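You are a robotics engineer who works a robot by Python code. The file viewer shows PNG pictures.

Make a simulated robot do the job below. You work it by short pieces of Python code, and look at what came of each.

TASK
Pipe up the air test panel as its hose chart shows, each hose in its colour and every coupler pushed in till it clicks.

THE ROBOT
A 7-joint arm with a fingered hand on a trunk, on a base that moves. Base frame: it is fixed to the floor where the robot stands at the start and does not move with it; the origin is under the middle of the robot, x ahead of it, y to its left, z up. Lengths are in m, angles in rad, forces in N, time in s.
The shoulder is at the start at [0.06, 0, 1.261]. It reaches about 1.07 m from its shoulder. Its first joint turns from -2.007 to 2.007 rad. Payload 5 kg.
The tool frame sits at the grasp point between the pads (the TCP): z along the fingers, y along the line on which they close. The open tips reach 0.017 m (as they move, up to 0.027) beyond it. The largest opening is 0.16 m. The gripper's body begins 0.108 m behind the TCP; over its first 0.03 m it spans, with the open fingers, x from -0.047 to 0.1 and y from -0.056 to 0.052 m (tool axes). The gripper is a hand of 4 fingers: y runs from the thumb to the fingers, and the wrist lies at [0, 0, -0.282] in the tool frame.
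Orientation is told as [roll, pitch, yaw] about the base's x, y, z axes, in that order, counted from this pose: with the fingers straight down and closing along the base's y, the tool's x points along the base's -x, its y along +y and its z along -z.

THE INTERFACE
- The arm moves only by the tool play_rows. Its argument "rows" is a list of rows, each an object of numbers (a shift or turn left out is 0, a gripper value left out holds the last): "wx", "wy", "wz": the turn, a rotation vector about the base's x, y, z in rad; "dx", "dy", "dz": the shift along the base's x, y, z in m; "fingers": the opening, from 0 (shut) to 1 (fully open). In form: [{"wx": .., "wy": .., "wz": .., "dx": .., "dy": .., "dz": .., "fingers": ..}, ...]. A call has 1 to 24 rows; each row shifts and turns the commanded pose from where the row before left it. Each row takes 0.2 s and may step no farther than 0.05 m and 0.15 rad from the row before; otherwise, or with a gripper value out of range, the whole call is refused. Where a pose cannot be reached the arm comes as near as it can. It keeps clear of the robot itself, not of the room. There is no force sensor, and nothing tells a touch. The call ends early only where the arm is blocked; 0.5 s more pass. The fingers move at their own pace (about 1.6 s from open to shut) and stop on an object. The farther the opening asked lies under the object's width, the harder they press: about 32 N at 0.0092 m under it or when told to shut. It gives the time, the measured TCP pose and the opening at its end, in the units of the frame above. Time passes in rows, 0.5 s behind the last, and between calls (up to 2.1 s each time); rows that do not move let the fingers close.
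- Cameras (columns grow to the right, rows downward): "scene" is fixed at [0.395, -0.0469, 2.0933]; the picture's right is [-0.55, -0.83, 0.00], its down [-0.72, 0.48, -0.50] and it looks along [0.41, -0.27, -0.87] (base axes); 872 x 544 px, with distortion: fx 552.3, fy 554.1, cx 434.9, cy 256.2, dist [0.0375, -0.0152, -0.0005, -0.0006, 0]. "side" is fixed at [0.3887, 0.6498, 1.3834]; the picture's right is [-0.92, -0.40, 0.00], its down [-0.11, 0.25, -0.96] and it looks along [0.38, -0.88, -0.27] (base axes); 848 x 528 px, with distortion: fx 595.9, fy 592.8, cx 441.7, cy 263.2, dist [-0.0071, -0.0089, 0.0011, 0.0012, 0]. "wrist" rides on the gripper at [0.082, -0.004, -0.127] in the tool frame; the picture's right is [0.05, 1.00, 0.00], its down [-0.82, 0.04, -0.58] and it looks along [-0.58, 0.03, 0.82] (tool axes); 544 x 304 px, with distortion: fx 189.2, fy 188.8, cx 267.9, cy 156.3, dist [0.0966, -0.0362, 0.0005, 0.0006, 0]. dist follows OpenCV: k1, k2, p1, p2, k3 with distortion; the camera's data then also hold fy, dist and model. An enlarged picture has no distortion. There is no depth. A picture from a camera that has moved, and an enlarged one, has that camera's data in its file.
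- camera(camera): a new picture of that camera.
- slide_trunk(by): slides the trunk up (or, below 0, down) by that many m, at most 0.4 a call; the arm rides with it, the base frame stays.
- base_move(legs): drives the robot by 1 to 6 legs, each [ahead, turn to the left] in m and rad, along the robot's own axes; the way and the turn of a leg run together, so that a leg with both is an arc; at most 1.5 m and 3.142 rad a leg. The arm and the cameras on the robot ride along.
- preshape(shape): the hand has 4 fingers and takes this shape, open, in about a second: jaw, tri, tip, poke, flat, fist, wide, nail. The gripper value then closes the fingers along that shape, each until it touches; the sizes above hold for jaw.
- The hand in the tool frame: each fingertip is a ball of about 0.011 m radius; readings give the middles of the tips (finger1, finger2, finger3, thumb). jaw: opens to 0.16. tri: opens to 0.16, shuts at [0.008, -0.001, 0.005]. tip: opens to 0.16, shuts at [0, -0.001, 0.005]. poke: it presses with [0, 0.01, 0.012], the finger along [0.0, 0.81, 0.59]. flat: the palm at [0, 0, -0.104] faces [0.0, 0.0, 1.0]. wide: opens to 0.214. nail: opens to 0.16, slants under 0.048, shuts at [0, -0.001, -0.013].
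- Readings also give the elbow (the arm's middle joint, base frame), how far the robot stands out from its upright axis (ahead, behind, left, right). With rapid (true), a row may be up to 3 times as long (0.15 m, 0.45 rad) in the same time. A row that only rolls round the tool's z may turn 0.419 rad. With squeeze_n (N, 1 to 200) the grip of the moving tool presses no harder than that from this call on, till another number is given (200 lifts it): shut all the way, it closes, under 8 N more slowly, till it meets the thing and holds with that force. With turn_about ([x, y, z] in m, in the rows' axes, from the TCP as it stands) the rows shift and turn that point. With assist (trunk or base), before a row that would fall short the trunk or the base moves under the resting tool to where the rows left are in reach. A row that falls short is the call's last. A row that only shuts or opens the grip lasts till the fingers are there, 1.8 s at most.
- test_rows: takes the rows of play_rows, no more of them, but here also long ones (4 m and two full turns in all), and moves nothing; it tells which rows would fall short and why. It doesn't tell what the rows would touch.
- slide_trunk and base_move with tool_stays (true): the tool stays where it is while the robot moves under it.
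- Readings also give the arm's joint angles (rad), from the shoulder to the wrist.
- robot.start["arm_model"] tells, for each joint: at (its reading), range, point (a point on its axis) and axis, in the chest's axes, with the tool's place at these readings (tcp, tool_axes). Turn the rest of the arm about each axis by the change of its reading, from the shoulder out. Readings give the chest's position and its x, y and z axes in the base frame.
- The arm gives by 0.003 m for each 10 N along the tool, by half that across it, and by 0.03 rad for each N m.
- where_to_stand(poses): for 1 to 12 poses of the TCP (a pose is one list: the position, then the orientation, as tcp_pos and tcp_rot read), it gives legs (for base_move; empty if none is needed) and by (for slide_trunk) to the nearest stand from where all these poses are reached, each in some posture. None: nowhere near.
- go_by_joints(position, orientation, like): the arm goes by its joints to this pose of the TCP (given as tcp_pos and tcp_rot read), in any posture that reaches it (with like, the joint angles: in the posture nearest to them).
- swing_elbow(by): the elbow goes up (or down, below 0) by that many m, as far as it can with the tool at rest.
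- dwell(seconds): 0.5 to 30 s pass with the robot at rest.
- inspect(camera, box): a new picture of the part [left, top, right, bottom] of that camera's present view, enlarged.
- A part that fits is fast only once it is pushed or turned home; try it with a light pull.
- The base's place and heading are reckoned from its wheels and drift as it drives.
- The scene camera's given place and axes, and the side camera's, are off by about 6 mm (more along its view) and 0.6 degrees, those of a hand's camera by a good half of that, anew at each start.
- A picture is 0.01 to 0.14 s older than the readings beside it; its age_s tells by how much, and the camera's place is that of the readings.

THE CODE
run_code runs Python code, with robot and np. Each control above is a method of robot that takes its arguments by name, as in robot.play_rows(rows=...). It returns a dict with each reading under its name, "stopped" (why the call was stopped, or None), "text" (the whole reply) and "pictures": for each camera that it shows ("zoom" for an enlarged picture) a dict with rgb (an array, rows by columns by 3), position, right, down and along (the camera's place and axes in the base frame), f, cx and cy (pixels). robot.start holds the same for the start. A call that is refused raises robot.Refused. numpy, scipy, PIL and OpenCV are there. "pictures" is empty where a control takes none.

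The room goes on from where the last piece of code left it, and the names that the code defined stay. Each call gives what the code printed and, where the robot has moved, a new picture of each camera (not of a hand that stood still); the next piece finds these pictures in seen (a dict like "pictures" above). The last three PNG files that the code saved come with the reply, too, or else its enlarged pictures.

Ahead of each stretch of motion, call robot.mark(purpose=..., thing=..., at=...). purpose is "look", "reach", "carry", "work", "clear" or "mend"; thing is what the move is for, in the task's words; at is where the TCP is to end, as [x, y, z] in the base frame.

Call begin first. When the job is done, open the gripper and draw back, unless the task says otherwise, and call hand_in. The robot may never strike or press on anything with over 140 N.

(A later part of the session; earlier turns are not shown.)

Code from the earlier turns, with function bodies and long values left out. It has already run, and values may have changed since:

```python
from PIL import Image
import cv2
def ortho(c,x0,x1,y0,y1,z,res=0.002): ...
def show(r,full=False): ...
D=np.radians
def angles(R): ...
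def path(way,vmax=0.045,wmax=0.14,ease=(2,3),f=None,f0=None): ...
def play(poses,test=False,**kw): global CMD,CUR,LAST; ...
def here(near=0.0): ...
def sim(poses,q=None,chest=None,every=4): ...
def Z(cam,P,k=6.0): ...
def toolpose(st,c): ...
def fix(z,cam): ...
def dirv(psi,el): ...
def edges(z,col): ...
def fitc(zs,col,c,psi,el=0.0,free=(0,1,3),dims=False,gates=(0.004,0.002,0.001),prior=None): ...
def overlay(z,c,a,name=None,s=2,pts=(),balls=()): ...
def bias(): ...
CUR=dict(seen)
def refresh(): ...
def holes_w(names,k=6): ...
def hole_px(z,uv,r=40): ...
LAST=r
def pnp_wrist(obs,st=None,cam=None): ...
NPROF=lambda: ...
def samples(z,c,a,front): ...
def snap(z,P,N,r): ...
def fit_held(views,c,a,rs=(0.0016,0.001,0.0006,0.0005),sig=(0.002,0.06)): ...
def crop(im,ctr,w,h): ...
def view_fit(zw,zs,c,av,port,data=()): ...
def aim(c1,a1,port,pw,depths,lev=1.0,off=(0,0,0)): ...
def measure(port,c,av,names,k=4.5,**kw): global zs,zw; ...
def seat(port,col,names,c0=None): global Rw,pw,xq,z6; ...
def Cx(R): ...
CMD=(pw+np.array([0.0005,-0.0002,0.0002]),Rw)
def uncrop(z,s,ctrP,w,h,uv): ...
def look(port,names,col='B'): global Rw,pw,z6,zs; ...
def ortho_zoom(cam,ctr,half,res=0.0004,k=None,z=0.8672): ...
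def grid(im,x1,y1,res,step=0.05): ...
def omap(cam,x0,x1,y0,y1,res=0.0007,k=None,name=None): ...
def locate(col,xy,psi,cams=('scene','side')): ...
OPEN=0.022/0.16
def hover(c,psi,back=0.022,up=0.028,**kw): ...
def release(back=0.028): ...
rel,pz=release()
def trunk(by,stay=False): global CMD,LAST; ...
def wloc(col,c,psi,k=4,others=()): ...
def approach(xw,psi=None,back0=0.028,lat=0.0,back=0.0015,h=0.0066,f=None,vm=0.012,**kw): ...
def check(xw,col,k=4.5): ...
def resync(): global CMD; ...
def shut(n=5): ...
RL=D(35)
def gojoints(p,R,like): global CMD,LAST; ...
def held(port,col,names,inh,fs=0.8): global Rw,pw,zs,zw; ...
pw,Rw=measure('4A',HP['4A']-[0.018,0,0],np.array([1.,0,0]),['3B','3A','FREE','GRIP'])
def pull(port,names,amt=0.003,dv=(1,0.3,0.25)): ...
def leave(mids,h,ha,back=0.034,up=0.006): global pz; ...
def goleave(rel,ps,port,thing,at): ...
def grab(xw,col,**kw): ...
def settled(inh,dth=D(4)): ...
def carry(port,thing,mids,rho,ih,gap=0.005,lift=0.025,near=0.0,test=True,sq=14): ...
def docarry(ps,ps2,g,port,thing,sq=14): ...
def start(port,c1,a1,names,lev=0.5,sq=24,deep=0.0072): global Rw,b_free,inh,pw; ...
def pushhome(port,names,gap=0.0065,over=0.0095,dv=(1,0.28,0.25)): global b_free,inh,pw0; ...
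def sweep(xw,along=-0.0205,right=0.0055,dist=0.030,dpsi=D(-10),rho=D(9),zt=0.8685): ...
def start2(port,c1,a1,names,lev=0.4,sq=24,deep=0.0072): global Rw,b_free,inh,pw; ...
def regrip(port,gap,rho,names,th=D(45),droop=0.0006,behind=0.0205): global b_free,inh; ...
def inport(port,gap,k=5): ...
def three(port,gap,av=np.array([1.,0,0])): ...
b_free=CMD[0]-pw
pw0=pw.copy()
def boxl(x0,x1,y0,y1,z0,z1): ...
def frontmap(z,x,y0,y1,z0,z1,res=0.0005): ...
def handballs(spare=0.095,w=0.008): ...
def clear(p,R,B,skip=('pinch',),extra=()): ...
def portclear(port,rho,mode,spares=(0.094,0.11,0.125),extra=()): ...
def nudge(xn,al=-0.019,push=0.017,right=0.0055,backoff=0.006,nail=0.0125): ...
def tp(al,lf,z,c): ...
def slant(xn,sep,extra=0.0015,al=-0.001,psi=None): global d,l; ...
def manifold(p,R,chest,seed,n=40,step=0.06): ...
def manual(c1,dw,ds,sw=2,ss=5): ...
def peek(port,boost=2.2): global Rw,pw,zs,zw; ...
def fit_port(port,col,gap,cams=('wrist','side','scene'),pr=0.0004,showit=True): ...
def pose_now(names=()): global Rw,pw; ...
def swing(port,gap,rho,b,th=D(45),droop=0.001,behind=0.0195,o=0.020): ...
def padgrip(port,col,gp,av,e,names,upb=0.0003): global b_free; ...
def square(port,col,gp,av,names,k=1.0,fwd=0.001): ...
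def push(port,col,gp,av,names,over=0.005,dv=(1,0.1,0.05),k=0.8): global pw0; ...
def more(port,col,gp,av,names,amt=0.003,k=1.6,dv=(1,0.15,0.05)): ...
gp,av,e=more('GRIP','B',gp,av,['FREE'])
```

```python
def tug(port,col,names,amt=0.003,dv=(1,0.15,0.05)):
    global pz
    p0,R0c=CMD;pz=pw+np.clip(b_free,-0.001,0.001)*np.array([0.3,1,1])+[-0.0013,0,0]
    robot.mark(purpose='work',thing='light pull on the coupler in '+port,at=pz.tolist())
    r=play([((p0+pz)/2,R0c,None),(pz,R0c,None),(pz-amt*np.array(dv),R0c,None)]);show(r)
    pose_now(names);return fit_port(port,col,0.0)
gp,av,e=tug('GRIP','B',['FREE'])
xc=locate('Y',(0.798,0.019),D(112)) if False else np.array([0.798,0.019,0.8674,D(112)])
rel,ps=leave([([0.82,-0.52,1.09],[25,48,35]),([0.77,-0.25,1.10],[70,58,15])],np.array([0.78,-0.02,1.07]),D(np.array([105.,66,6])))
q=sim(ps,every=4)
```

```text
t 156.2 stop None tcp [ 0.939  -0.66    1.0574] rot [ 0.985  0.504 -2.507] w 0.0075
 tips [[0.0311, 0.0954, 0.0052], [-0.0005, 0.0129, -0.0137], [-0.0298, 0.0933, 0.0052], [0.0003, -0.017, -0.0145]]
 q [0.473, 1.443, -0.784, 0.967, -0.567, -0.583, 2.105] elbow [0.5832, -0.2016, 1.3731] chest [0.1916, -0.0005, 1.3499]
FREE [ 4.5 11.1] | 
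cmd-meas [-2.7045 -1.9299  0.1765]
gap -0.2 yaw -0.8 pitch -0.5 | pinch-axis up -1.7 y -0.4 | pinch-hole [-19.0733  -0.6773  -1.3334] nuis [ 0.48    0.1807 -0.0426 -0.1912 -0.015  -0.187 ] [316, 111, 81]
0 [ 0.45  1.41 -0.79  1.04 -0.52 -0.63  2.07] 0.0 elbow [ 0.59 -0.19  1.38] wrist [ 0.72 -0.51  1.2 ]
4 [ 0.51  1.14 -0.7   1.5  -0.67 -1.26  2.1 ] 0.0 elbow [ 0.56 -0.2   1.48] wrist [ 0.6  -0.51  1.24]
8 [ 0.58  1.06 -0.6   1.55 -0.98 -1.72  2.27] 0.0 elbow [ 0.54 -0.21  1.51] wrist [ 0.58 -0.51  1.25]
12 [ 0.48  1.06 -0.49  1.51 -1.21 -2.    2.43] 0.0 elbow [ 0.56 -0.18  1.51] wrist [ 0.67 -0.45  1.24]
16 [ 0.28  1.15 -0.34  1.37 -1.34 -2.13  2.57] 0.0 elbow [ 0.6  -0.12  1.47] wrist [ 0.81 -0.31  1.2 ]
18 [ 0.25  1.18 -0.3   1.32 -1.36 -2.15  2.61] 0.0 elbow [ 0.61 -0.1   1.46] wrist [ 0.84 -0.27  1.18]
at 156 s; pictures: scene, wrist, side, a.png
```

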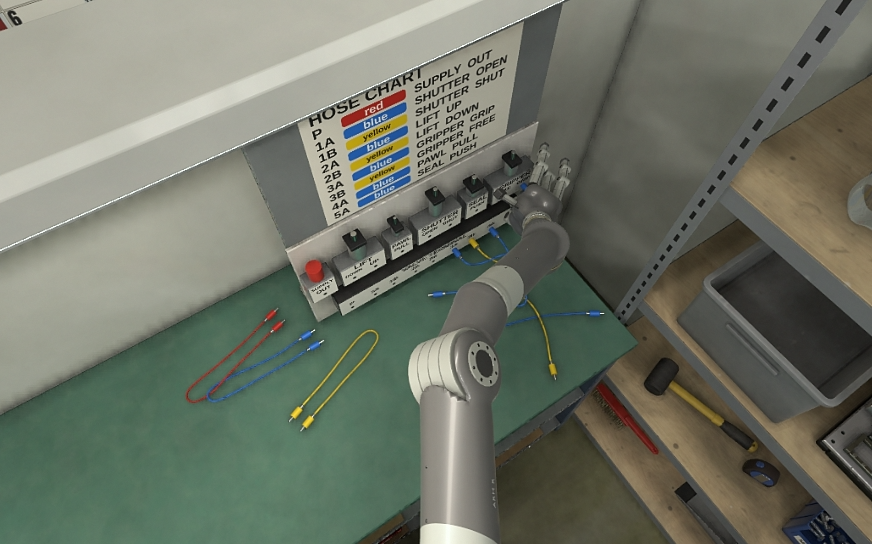

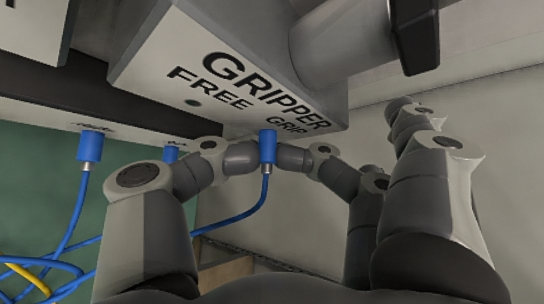

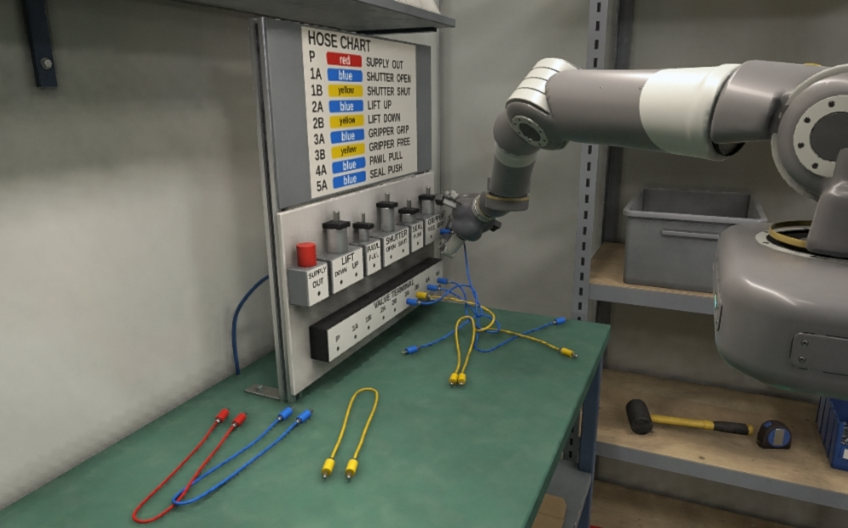

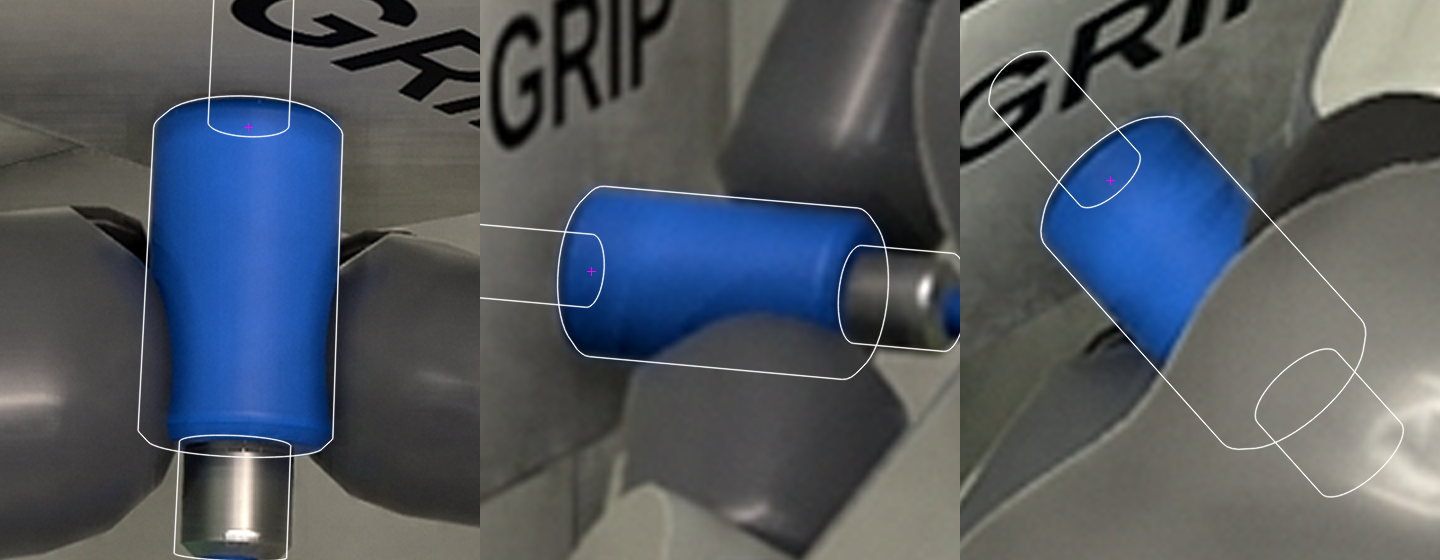

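```python
def leave(mids,h,ha,back=0.026,up=0.016):
    global pz
    pz=pw+np.clip(b_free,-0.001,0.001)*np.array([0.3,1,1]);a0=here()[1];u=np.cross(CMD[1][:,1],[1,0,0])
    way=[(pz,a0),(pz+[-back,0,0]+up*u,a0)]+[(np.array(p,float),D(np.array(a,float))) for p,a in mids]+[(h,ha)]
    return [(pz,CMD[1],OPEN)],path(way,f=OPEN,ease=(2,3),wmax=0.147,vmax=0.048)
def pathclear(ps,spare=0.125,extra=()):
    return min((round(clear(p,R,[b for b in handballs(spare,0.022)],extra=extra)[0]*1000,1),i,clear(p,R,handballs(spare,0.022),extra=extra)[1:]) for i,(p,R,f) in enumerate(ps))
rel,ps=leave([([0.82,-0.52,1.10],[25,48,35]),([0.75,-0.26,1.09],[70,58,15])],np.array([0.75,-0.04,1.06]),D(np.array([103.,66,6])))
print(pathclear(ps));q=sim(ps,every=6)
goleave(rel,ps,'GRIP','loose yellow hose',[0.798,0.019,0.867])
w=fix(CUR['wrist'],'wrist')
Image.fromarray(grid(ortho(w,0.4,1.3,-0.2,0.9,0.86,0.0012),1.3,0.9,0.0012,0.1)).save('b.png')
z=robot.inspect(camera='wrist',box=[120,0,420,168])['pictures']['zoom'];Image.fromarray(cv2.resize(z['rgb'],None,fx=2,fy=2,interpolation=cv2.INTER_CUBIC)).save('a.png')
```

```text
(np.float64(42.6), 0, ('f1', 'board'))
0 [ 0.44  1.4  -0.79  1.06 -0.52 -0.62  2.07] 0.0 elbow [ 0.59 -0.19  1.39] wrist [ 0.73 -0.51  1.2 ]
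6 [ 0.56  1.07 -0.65  1.56 -0.84 -1.51  2.19] 0.0 elbow [ 0.54 -0.21  1.51] wrist [ 0.57 -0.51  1.26]
12 [ 0.52  1.07 -0.5   1.53 -1.21 -2.    2.39] 0.0 elbow [ 0.55 -0.19  1.5 ] wrist [ 0.65 -0.46  1.23]
18 [ 0.26  1.17 -0.34  1.42 -1.37 -2.13  2.51] 0.0 elbow [ 0.61 -0.11  1.47] wrist [ 0.8  -0.29  1.17]
t 162.5 stop None tcp [ 0.7486 -0.0409  1.0588] rot [ 0.259  1.142 -1.107] w 0.0227
 tips [[0.0302, 0.1242, -0.0144], [-0.0001, 0.0221, -0.0124], [-0.0302, 0.1249, -0.0152], [-0.0002, -0.0235, -0.014]]
 q [0.26, 1.176, -0.354, 1.417, -1.353, -2.145, 2.513] elbow [0.6068, -0.1074, 1.4649] chest [0.1913, -0.0008, 1.3501]
cmd-meas [1.5059 0.9202 1.4595] [103.0118  66.0899   6.0967]
at 163 s; pictures: scene, wrist, side, b.png, a.png
```

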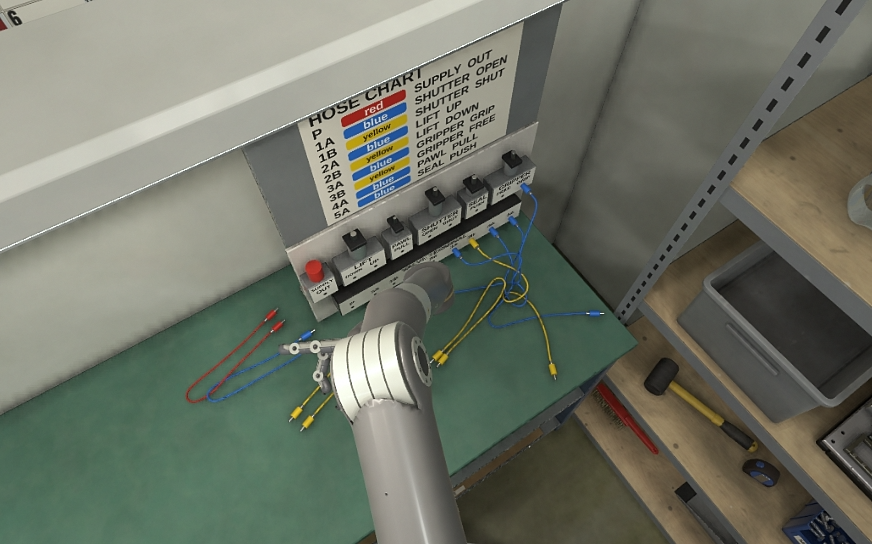

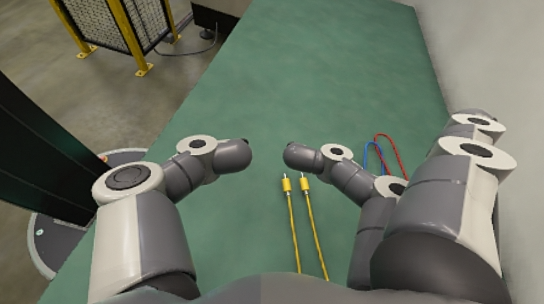

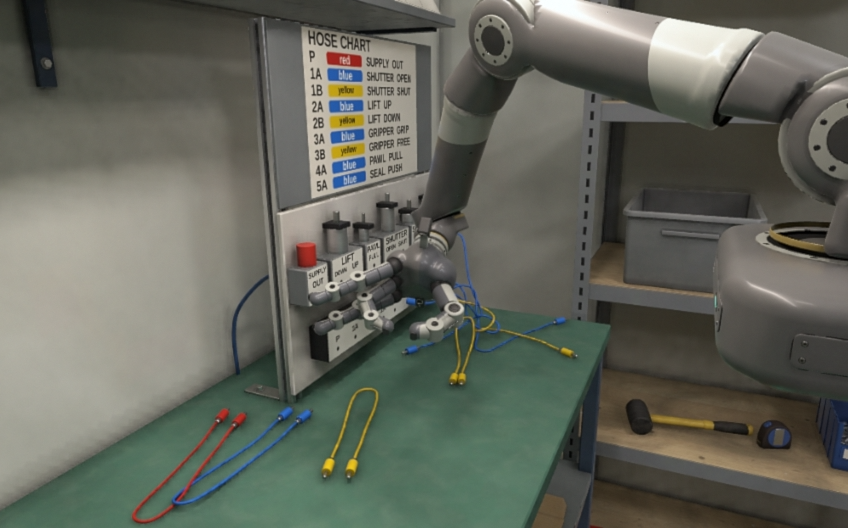

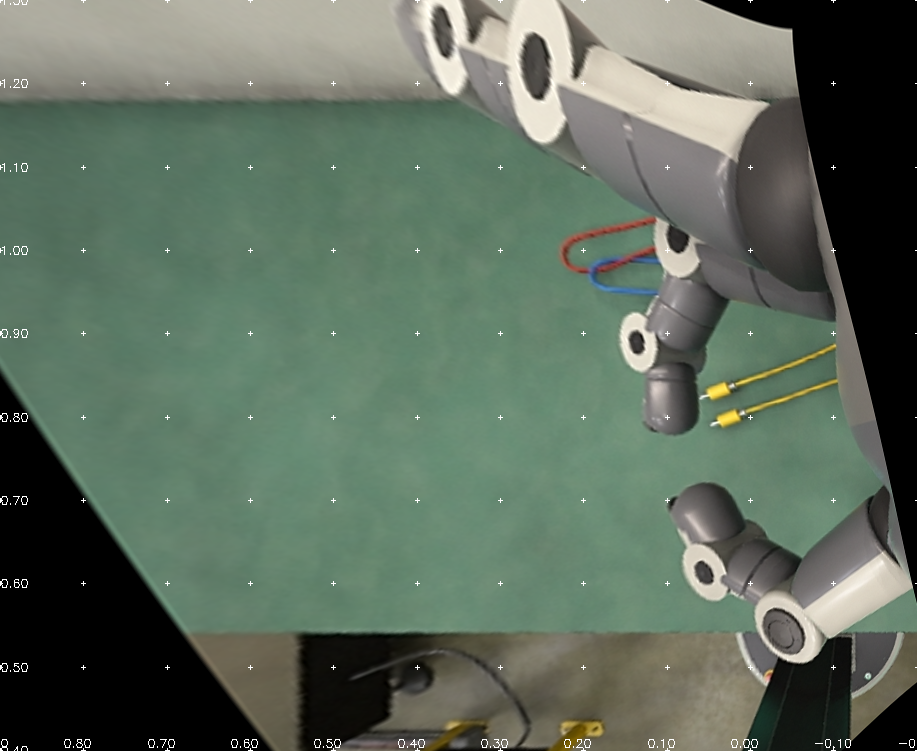

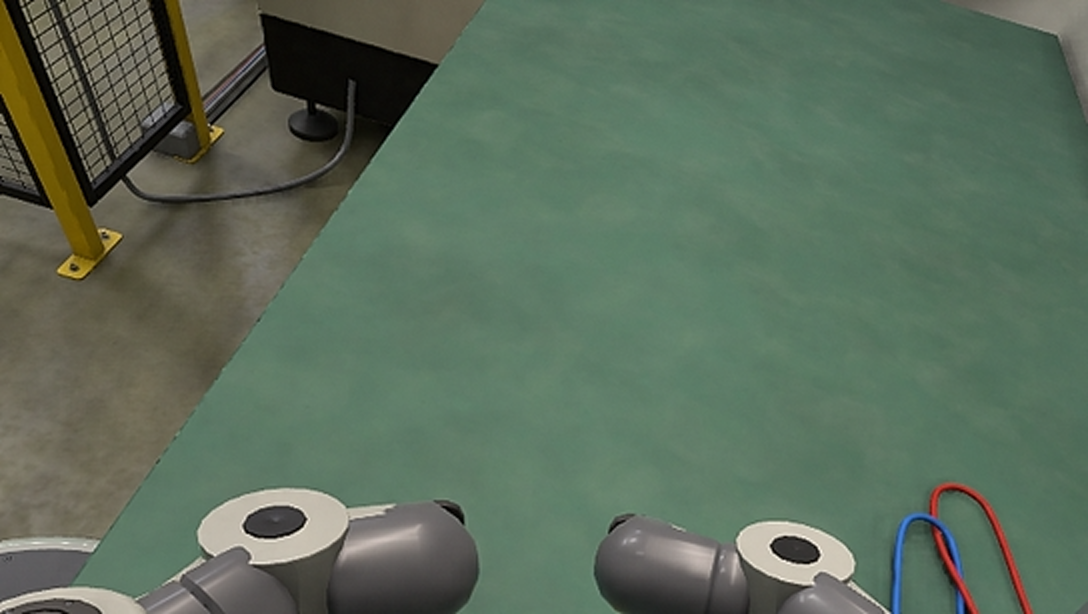

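```python
h0=here(D(100));t=(h0[0]+[0,0.02,0.02],D(np.array([103.,86,6])))
ps=path([h0,t],ease=(1,1));sim(ps,every=2);print(pathclear(ps))
robot.mark(purpose='look',thing='fifth blue hose',at=t[0].tolist())
r=play(ps);show(r);refresh()
z=robot.inspect(camera='wrist',box=[120,0,420,168])['pictures']['zoom'];Image.fromarray(cv2.resize(z['rgb'],None,fx=2,fy=2,interpolation=cv2.INTER_CUBIC)).save('a.png')
z=robot.inspect(camera='scene',box=[436,272,872,544])['pictures']['zoom'];Image.fromarray(cv2.resize(z['rgb'],None,fx=1.4,fy=1.4,interpolation=cv2.INTER_CUBIC)).save('b.png')
z=robot.inspect(camera='side',box=[424,264,848,528])['pictures']['zoom'];Image.fromarray(z['rgb']).save('c.png')
```

```text
0 [ 0.29  1.19 -0.31  1.39 -1.34 -2.19  2.56] 0.0 elbow [ 0.61 -0.12  1.46] wrist [ 0.8  -0.3   1.16]
2 [ 0.43  1.29 -0.1   1.27 -1.28 -2.37  2.77] 0.0 elbow [ 0.6  -0.16  1.42] wrist [ 0.81 -0.3   1.11]
3 [ 0.46  1.32 -0.04  1.24 -1.27 -2.42  2.83] 0.0 elbow [ 0.6  -0.17  1.41] wrist [ 0.81 -0.29  1.1 ]
(np.float64(80.7), 0, ('f3', 'sup'))
t 163.8 stop None tcp [ 0.7498 -0.0205  1.0783] rot [ 1.003  1.45  -0.34 ] w 0.0227
 tips [[0.0302, 0.1242, -0.0144], [-0.0001, 0.0221, -0.0124], [-0.0302, 0.1249, -0.0152], [-0.0002, -0.0235, -0.014]]
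 q [0.469, 1.328, -0.028, 1.236, -1.278, -2.419, 2.829] elbow [0.5969, -0.1737, 1.406] chest [0.1916, -0.0009, 1.3501]
at 164 s; pictures: scene, wrist, side, a.png, b.png, c.png
```

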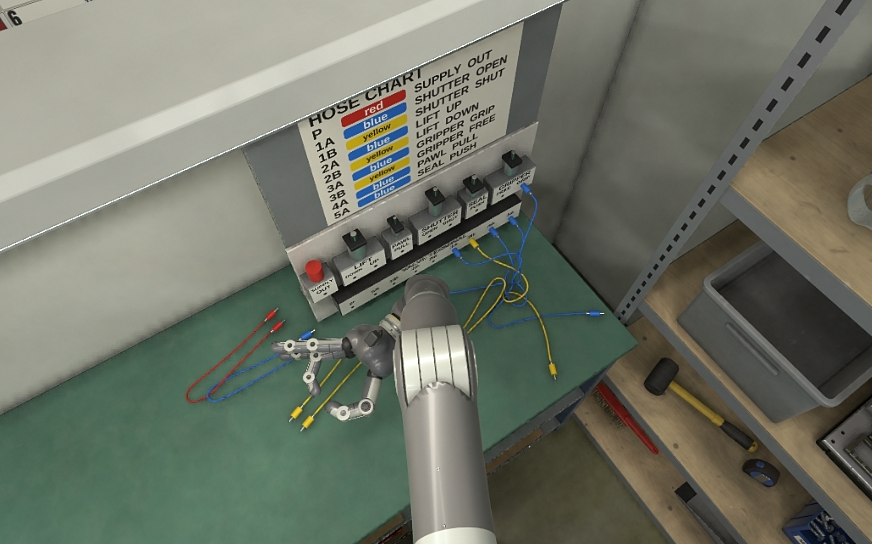

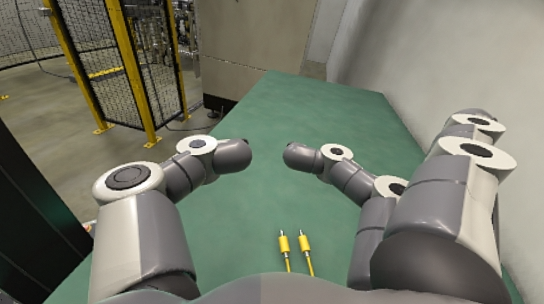

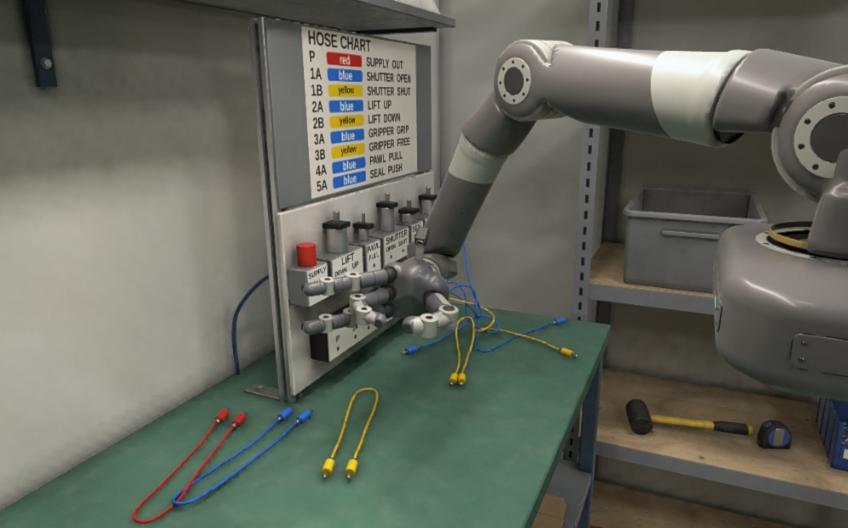

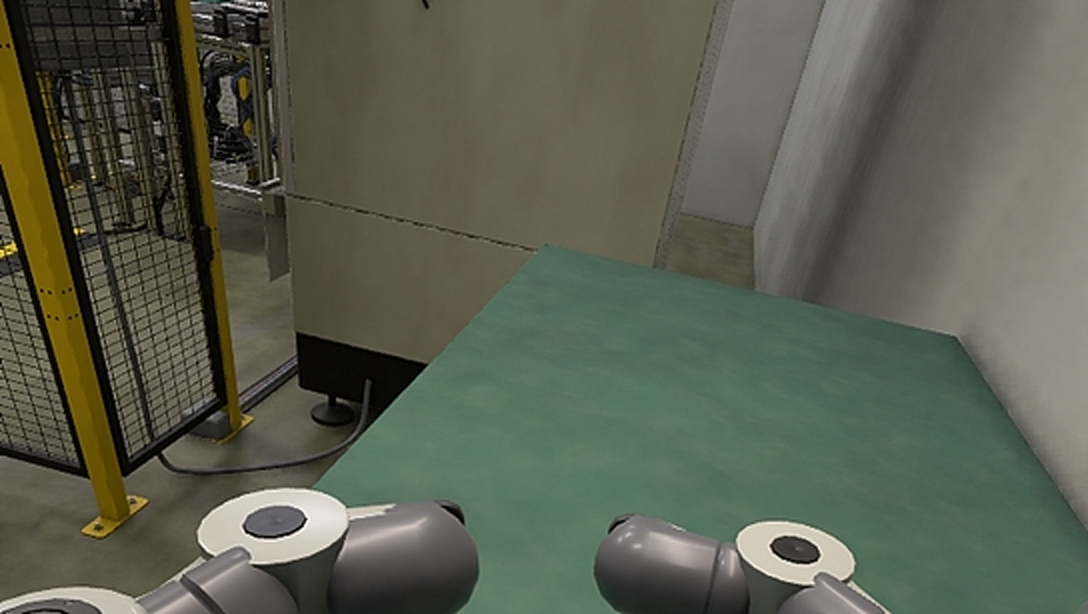

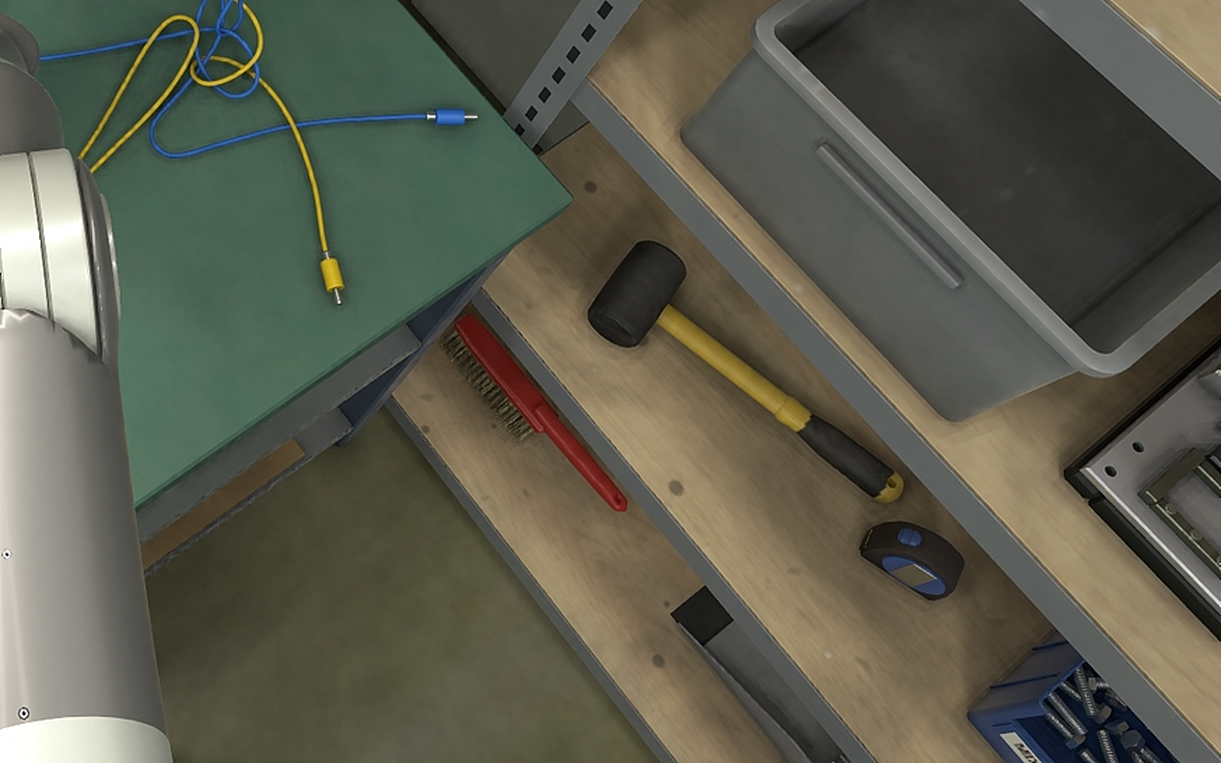

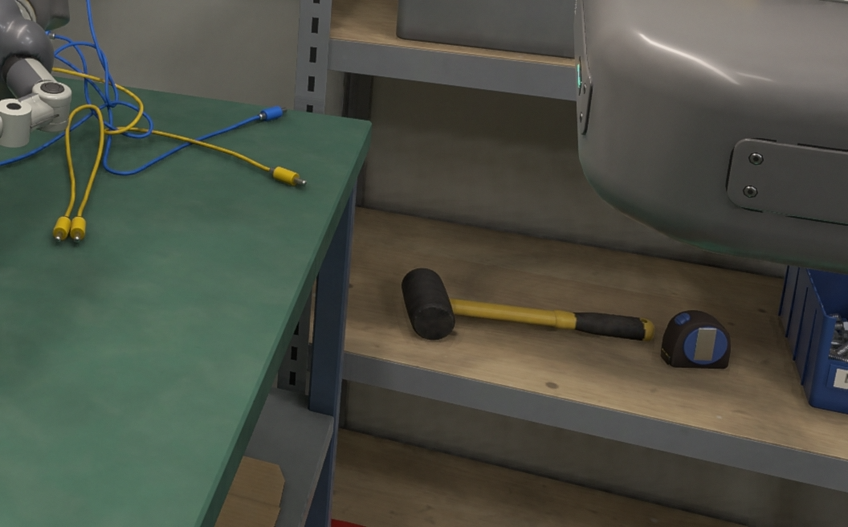

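```python
z=robot.inspect(camera='side',box=[230,10,540,203])['pictures']['zoom'];Image.fromarray(z['rgb']).save('a.png')
st=robot.start['pictures'];print(st.keys())
Image.fromarray(np.vstack([st['scene']['rgb'][:,:848],st['side']['rgb']])).save('b.png')
z=robot.inspect(camera='scene',box=[440,100,680,250])['pictures']['zoom'];Image.fromarray(z['rgb']).save('c.png')
```

```text
dict_keys(['scene', 'wrist', 'side'])
at 164 s; pictures: a.png, b.png, c.png
```

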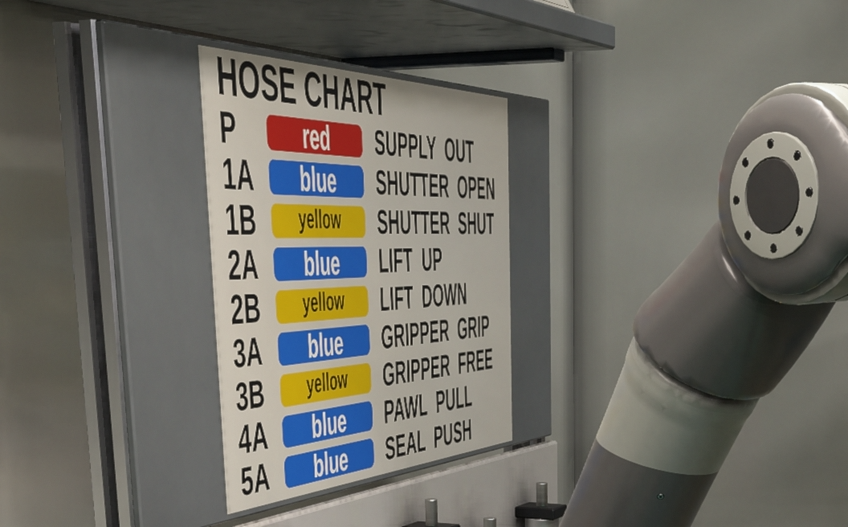

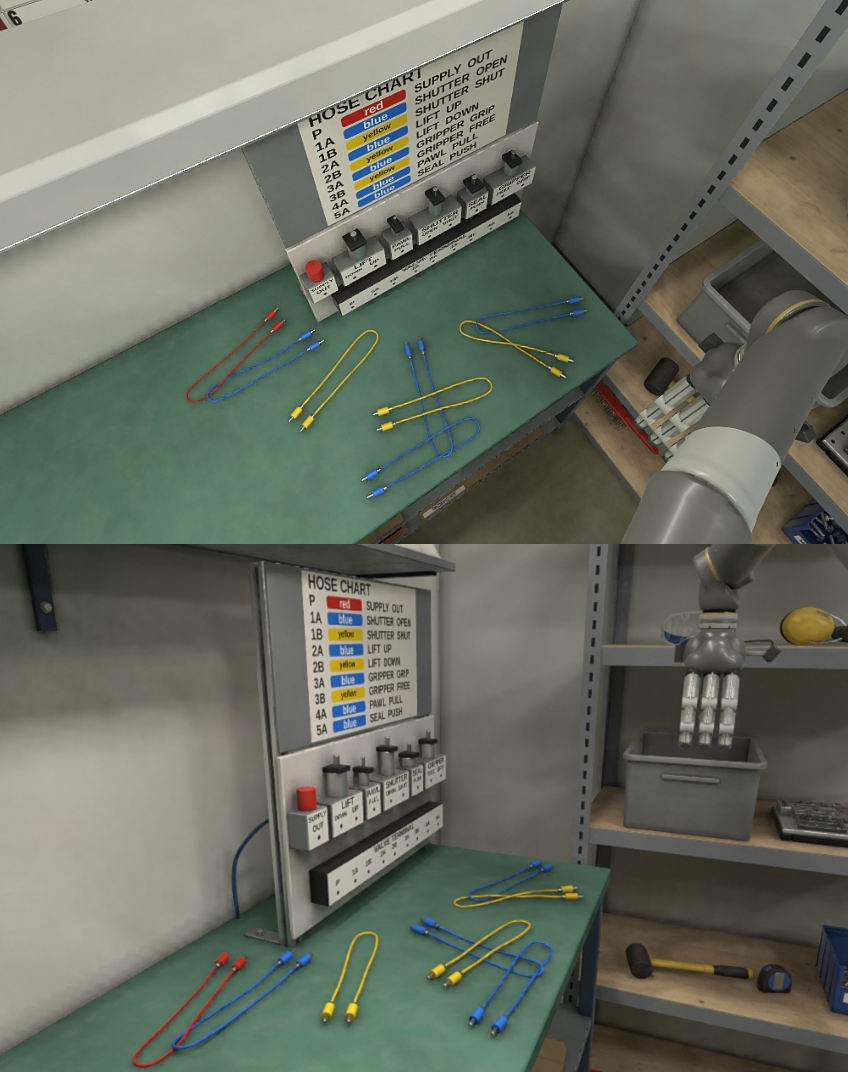

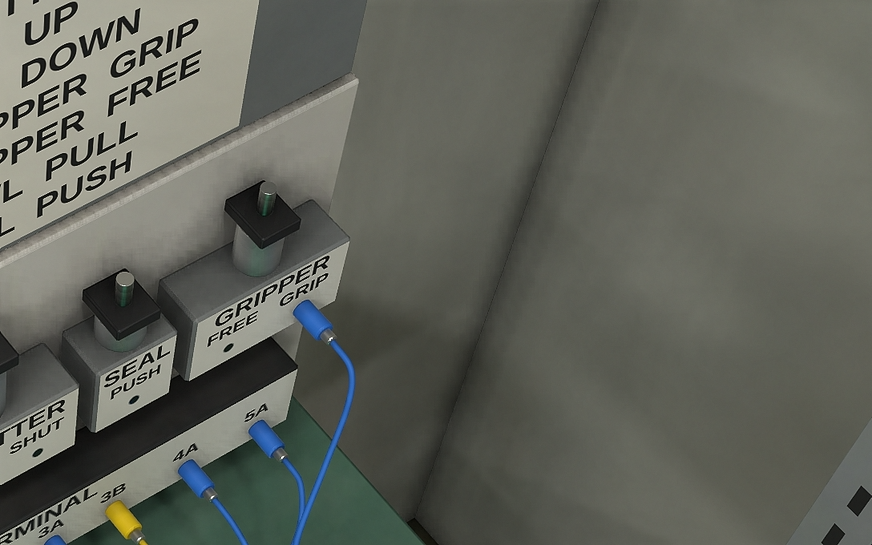

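```python
xc=locate('Y',(0.798,0.019),D(112),cams=('side',))
robot.mark(purpose='reach',thing='loose yellow hose coupler',at=[float(v) for v in xc[:3]])
trunk(-0.10)
ch=np.array(LAST['chest position'])
h,ha=hover(xc[:3],xc[3],back=0.018,up=0.026,lat=0.003)
ps=path([here(D(100)),(h,ha)],ease=(1,3),wmax=0.147);sim(ps,every=3);print(pathclear(ps))
r=play(ps);show(r);refresh()
xw,z=wloc('Y',xc[:3],xc[3],3.5)
xy,e,n=fitc([z],'Y',np.array([0.830,0.031,0.8674]),D(109));d=dirv(xw[3],0);l=np.array([-d[1],d[0],0]);print((xy[:3]-xw[:3])@d,(xy[:3]-xw[:3])@l,bias()*1000)
```

```text
coupler [0.7971 0.0205 0.8674] 110.9544452829389 7.340819844992851e-05 [249]
t 165.7 stop None tcp [ 0.7489 -0.0204  0.9802] rot [ 1.002  1.448 -0.343] w 0.0227
 tips [[0.0302, 0.1242, -0.0144], [-0.0001, 0.0221, -0.0124], [-0.0302, 0.1249, -0.0152], [-0.0002, -0.0235, -0.014]]
 q [0.461, 1.328, -0.042, 1.237, -1.258, -2.431, 2.834] elbow [0.5961, -0.1721, 1.3065] chest [0.1912, -0.0013, 1.2519]
0 [ 0.41  1.31 -0.11  1.25 -1.27 -2.37  2.77] 0.0 elbow [ 0.6  -0.16  1.32] wrist [ 0.82 -0.29  1.01]
3 [ 0.11  1.21 -0.43  1.36 -1.37 -2.02  2.47] 0.0 elbow [ 0.62 -0.06  1.35] wrist [ 0.84 -0.24  1.08]
6 [-0.13  1.18 -0.63  1.46 -1.42 -1.73  2.29] 0.0 elbow [0.62 0.02 1.37] wrist [ 0.84 -0.18  1.11]
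7 [-0.16  1.18 -0.65  1.48 -1.43 -1.7   2.27] 0.0 elbow [0.62 0.03 1.37] wrist [ 0.84 -0.17  1.12]
(np.float64(29.6), 7, ('f3', 'bench'))
t 167.9 stop None tcp [0.8    0.0005 0.8941] rot [ 0.131  0.657 -1.127] w 0.0227
 tips [[0.0302, 0.1242, -0.0144], [-0.0001, 0.0221, -0.0124], [-0.0302, 0.1249, -0.0152], [-0.0002, -0.0235, -0.014]]
 q [-0.141, 1.166, -0.63, 1.482, -1.454, -1.679, 2.271] elbow [0.6184, 0.0296, 1.3719] chest [0.1913, -0.0011, 1.2519]
coupler [0.7984 0.0203 0.8674] 110.7220380466501 0.00011171296566792139 [274]
-2.3928984645226437e-05 -0.033718996719753376 [1.5792 0.2867 1.137 ]
at 168 s; pictures: scene, wrist, side, a.png
```

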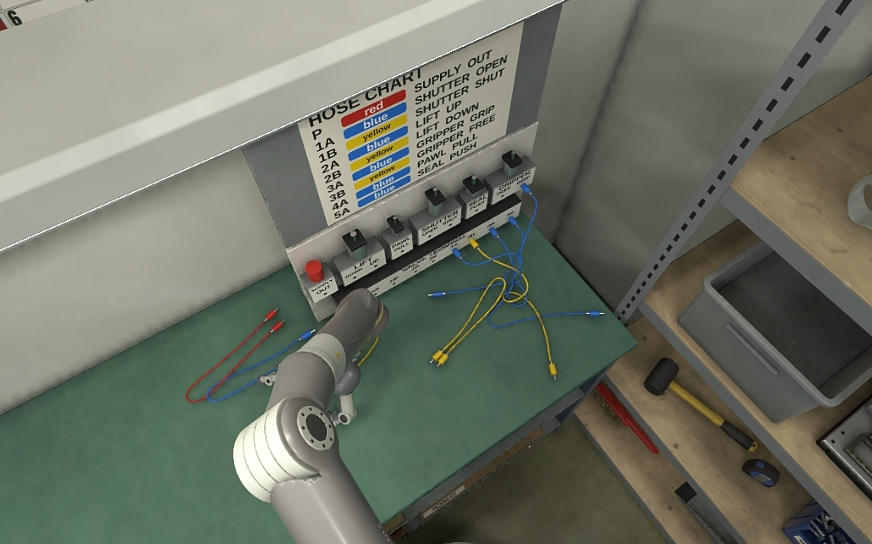

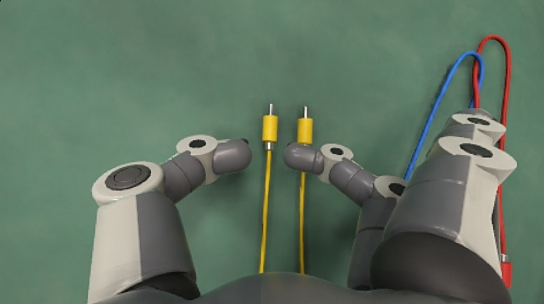

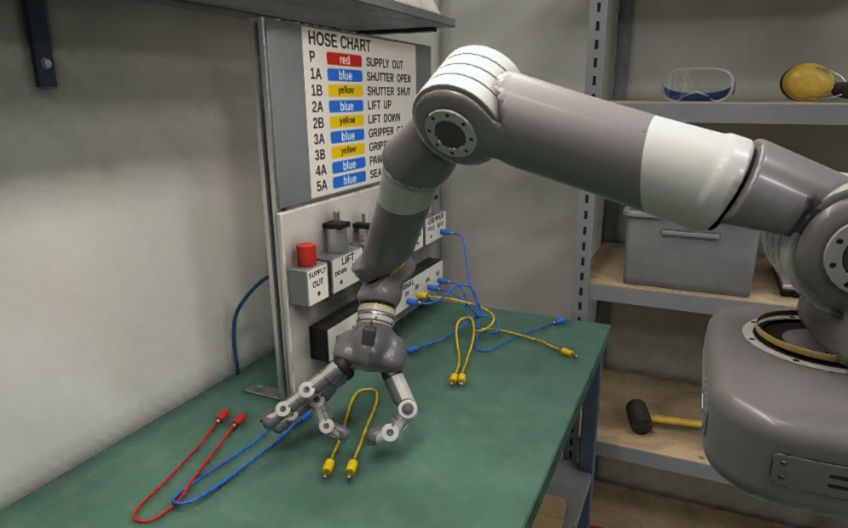

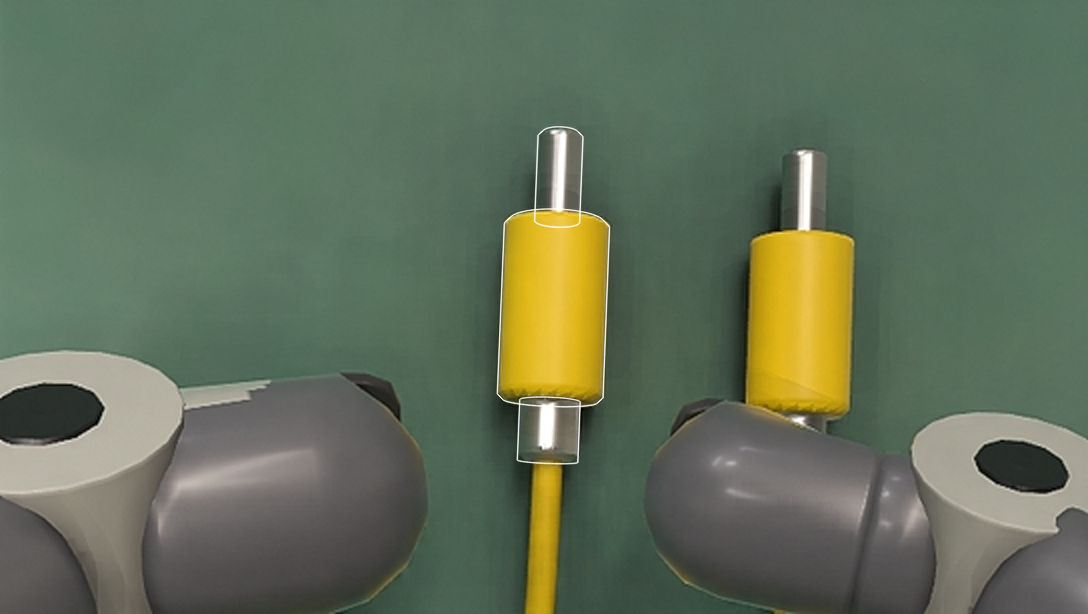

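```python
xw,inh,perp,ax=grab(xw,'Y',lat=0.0042,back0=0.008,back=0.001,h=0.0056)
```

```text
q end [-0.1673  1.2053 -0.6131  1.491  -1.4297 -1.6314  2.2339] 1.399033267634321e-05
t 169.2 stop None tcp [0.7972 0.0172 0.8661] rot [ 0.131  0.657 -1.125] w 0.0228
 tips [[0.0302, 0.1242, -0.0144], [-0.0001, 0.0205, -0.0115], [-0.0302, 0.1249, -0.0152], [-0.0002, -0.0235, -0.014]]
 q [-0.161, 1.204, -0.613, 1.492, -1.435, -1.63, 2.229] elbow [0.6233, 0.0367, 1.3595] chest [0.191, -0.0012, 1.252]
coupler [0.7996 0.0205 0.8674] 111.00969164068707 8.683567193544399e-05 [325]
in hand mm [2.1161 4.0095 0.3572] [ 0.7902 -0.0026  0.6129] tcp z 0.8659730084134312 cmd-meas [0.7303 1.1073 1.764 ] [110.8603  37.8138   5.9738]
below TCP mm -1.014710176517352 ahead mm 1.8806276157707909
at 169 s; pictures: scene, wrist, side, a.png
```

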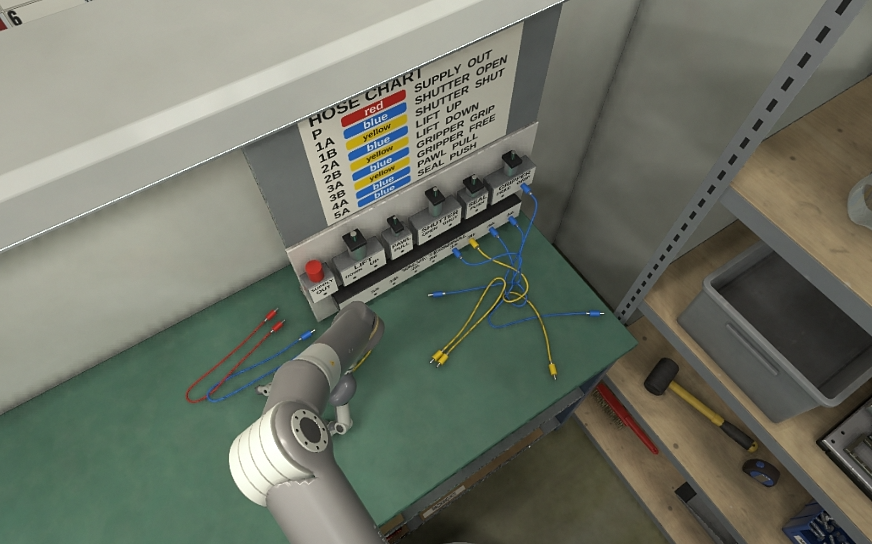

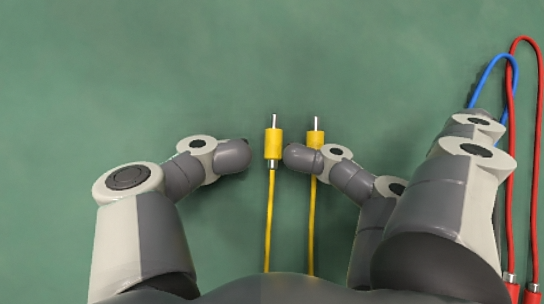

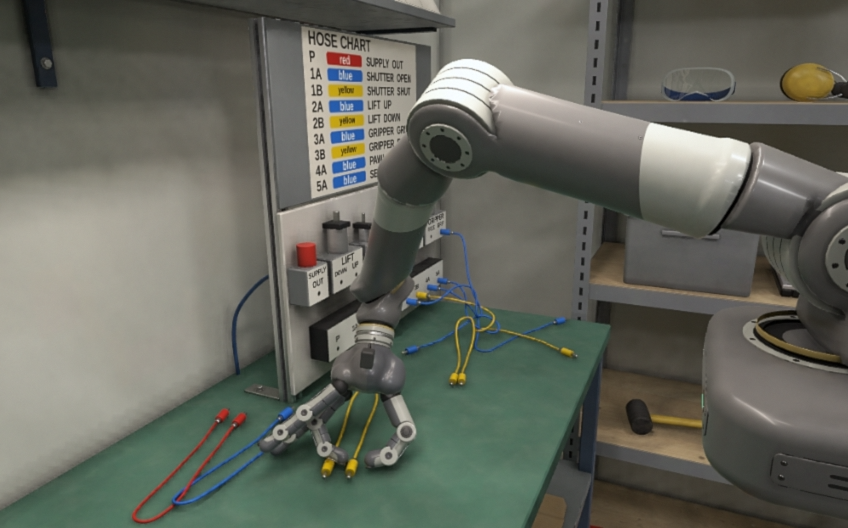

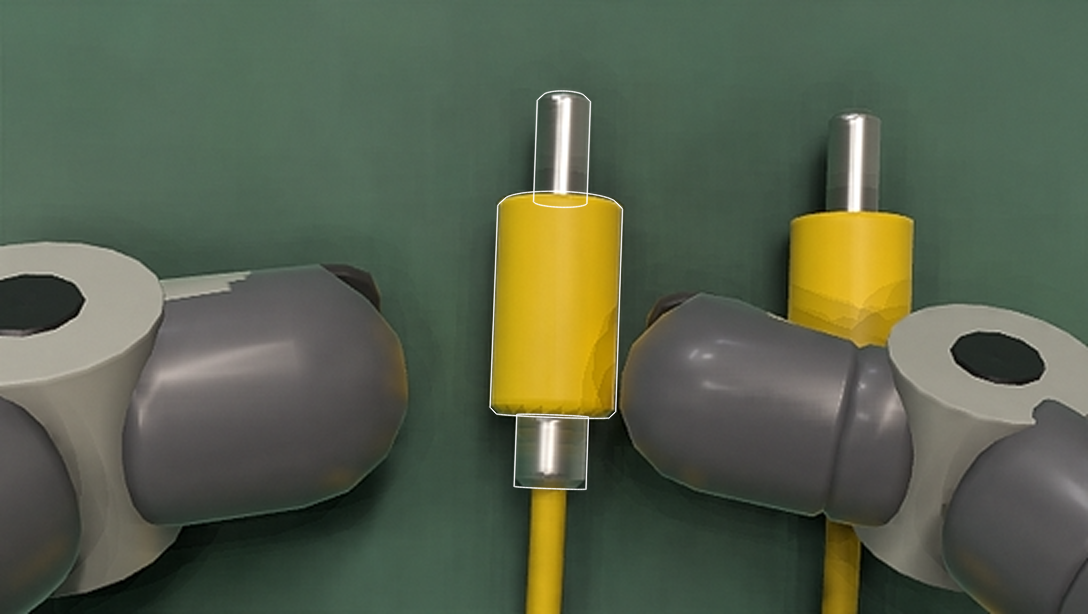

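```python
r=shut();print(r['fingertips'])
def ingrip(x0,col):
    """pose of the just gripped coupler: lateral place from the tips, the rest from the last look"""
    refresh();p,R=toolpose(LAST,CUR['wrist']);T=np.array(LAST['fingertips']);y=(T[1,1]+T[3,1])/2+0.0006
    c=inh[0].copy();c[1]=y;cw=p+R@c;cw[2]=0.8674;psi=angles(R)[0]
    z=Z('wrist',cw,3.5);x,e,n=fitc([z],col,cw,psi,free=(0,1),gates=(0.002,0.001,0.0006))
    overlay(z,x[:3],dirv(x[3],0),'a.png');c=R.T@(x[:3]-p);av=R.T@dirv(psi,0);print('in hand',c*1000,av)
    s=settled((c,av));s[0][1]=c[1];return s
inh=ingrip(xw,'Y')
ps,ps2,g=carry('2B','',[([0.80,-0.16,0.95],[70,38,14]),([0.83,-0.33,0.96],[25,36,28])],RL,inh,near=D(112))
q=sim(ps+ps2,every=4);print(pathclear((ps+ps2)[3:],0.096))
```

```text
width 0.008 t 170.9
[[0.0302, 0.1242, -0.0144], [0.0006, 0.017, -0.0124], [-0.0303, 0.124, -0.0133], [0.0003, -0.0133, -0.0137]]
in hand [ 1.862   2.0032 -0.2305] [ 0.79   -0.      0.6131]
17 5
0 [-0.17  1.18 -0.61  1.5  -1.44 -1.64  2.25] 0.0 elbow [0.62 0.04 1.37] wrist [ 0.84 -0.15  1.1 ]
4 [-0.04  1.03 -0.68  1.7  -1.33 -1.59  2.24] 0.0 elbow [ 0.6  -0.01  1.42] wrist [ 0.76 -0.26  1.16]
8 [ 0.08  0.96 -0.73  1.89 -1.07 -1.41  2.17] 0.0 elbow [ 0.58 -0.06  1.45] wrist [ 0.65 -0.32  1.17]
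12 [ 0.03  0.96 -0.78  1.97 -0.7  -1.07  2.08] 0.0 elbow [ 0.58 -0.04  1.45] wrist [ 0.63 -0.31  1.16]
16 [-0.11  1.12 -0.83  1.78 -0.5  -0.52  2.14] 0.0 elbow [0.61 0.01 1.4 ] wrist [ 0.72 -0.27  1.14]
20 [-0.07  1.13 -0.78  1.66 -0.59 -0.41  2.18] 0.0 elbow [ 0.61 -0.    1.39] wrist [ 0.76 -0.27  1.14]
21 [-0.07  1.14 -0.77  1.65 -0.6  -0.4   2.18] 0.0 elbow [ 0.62 -0.    1.39] wrist [ 0.76 -0.27  1.14]
(np.float64(6.4), 18, ('f1', 'term'))
at 171 s; pictures: scene, wrist, side, a.png
```

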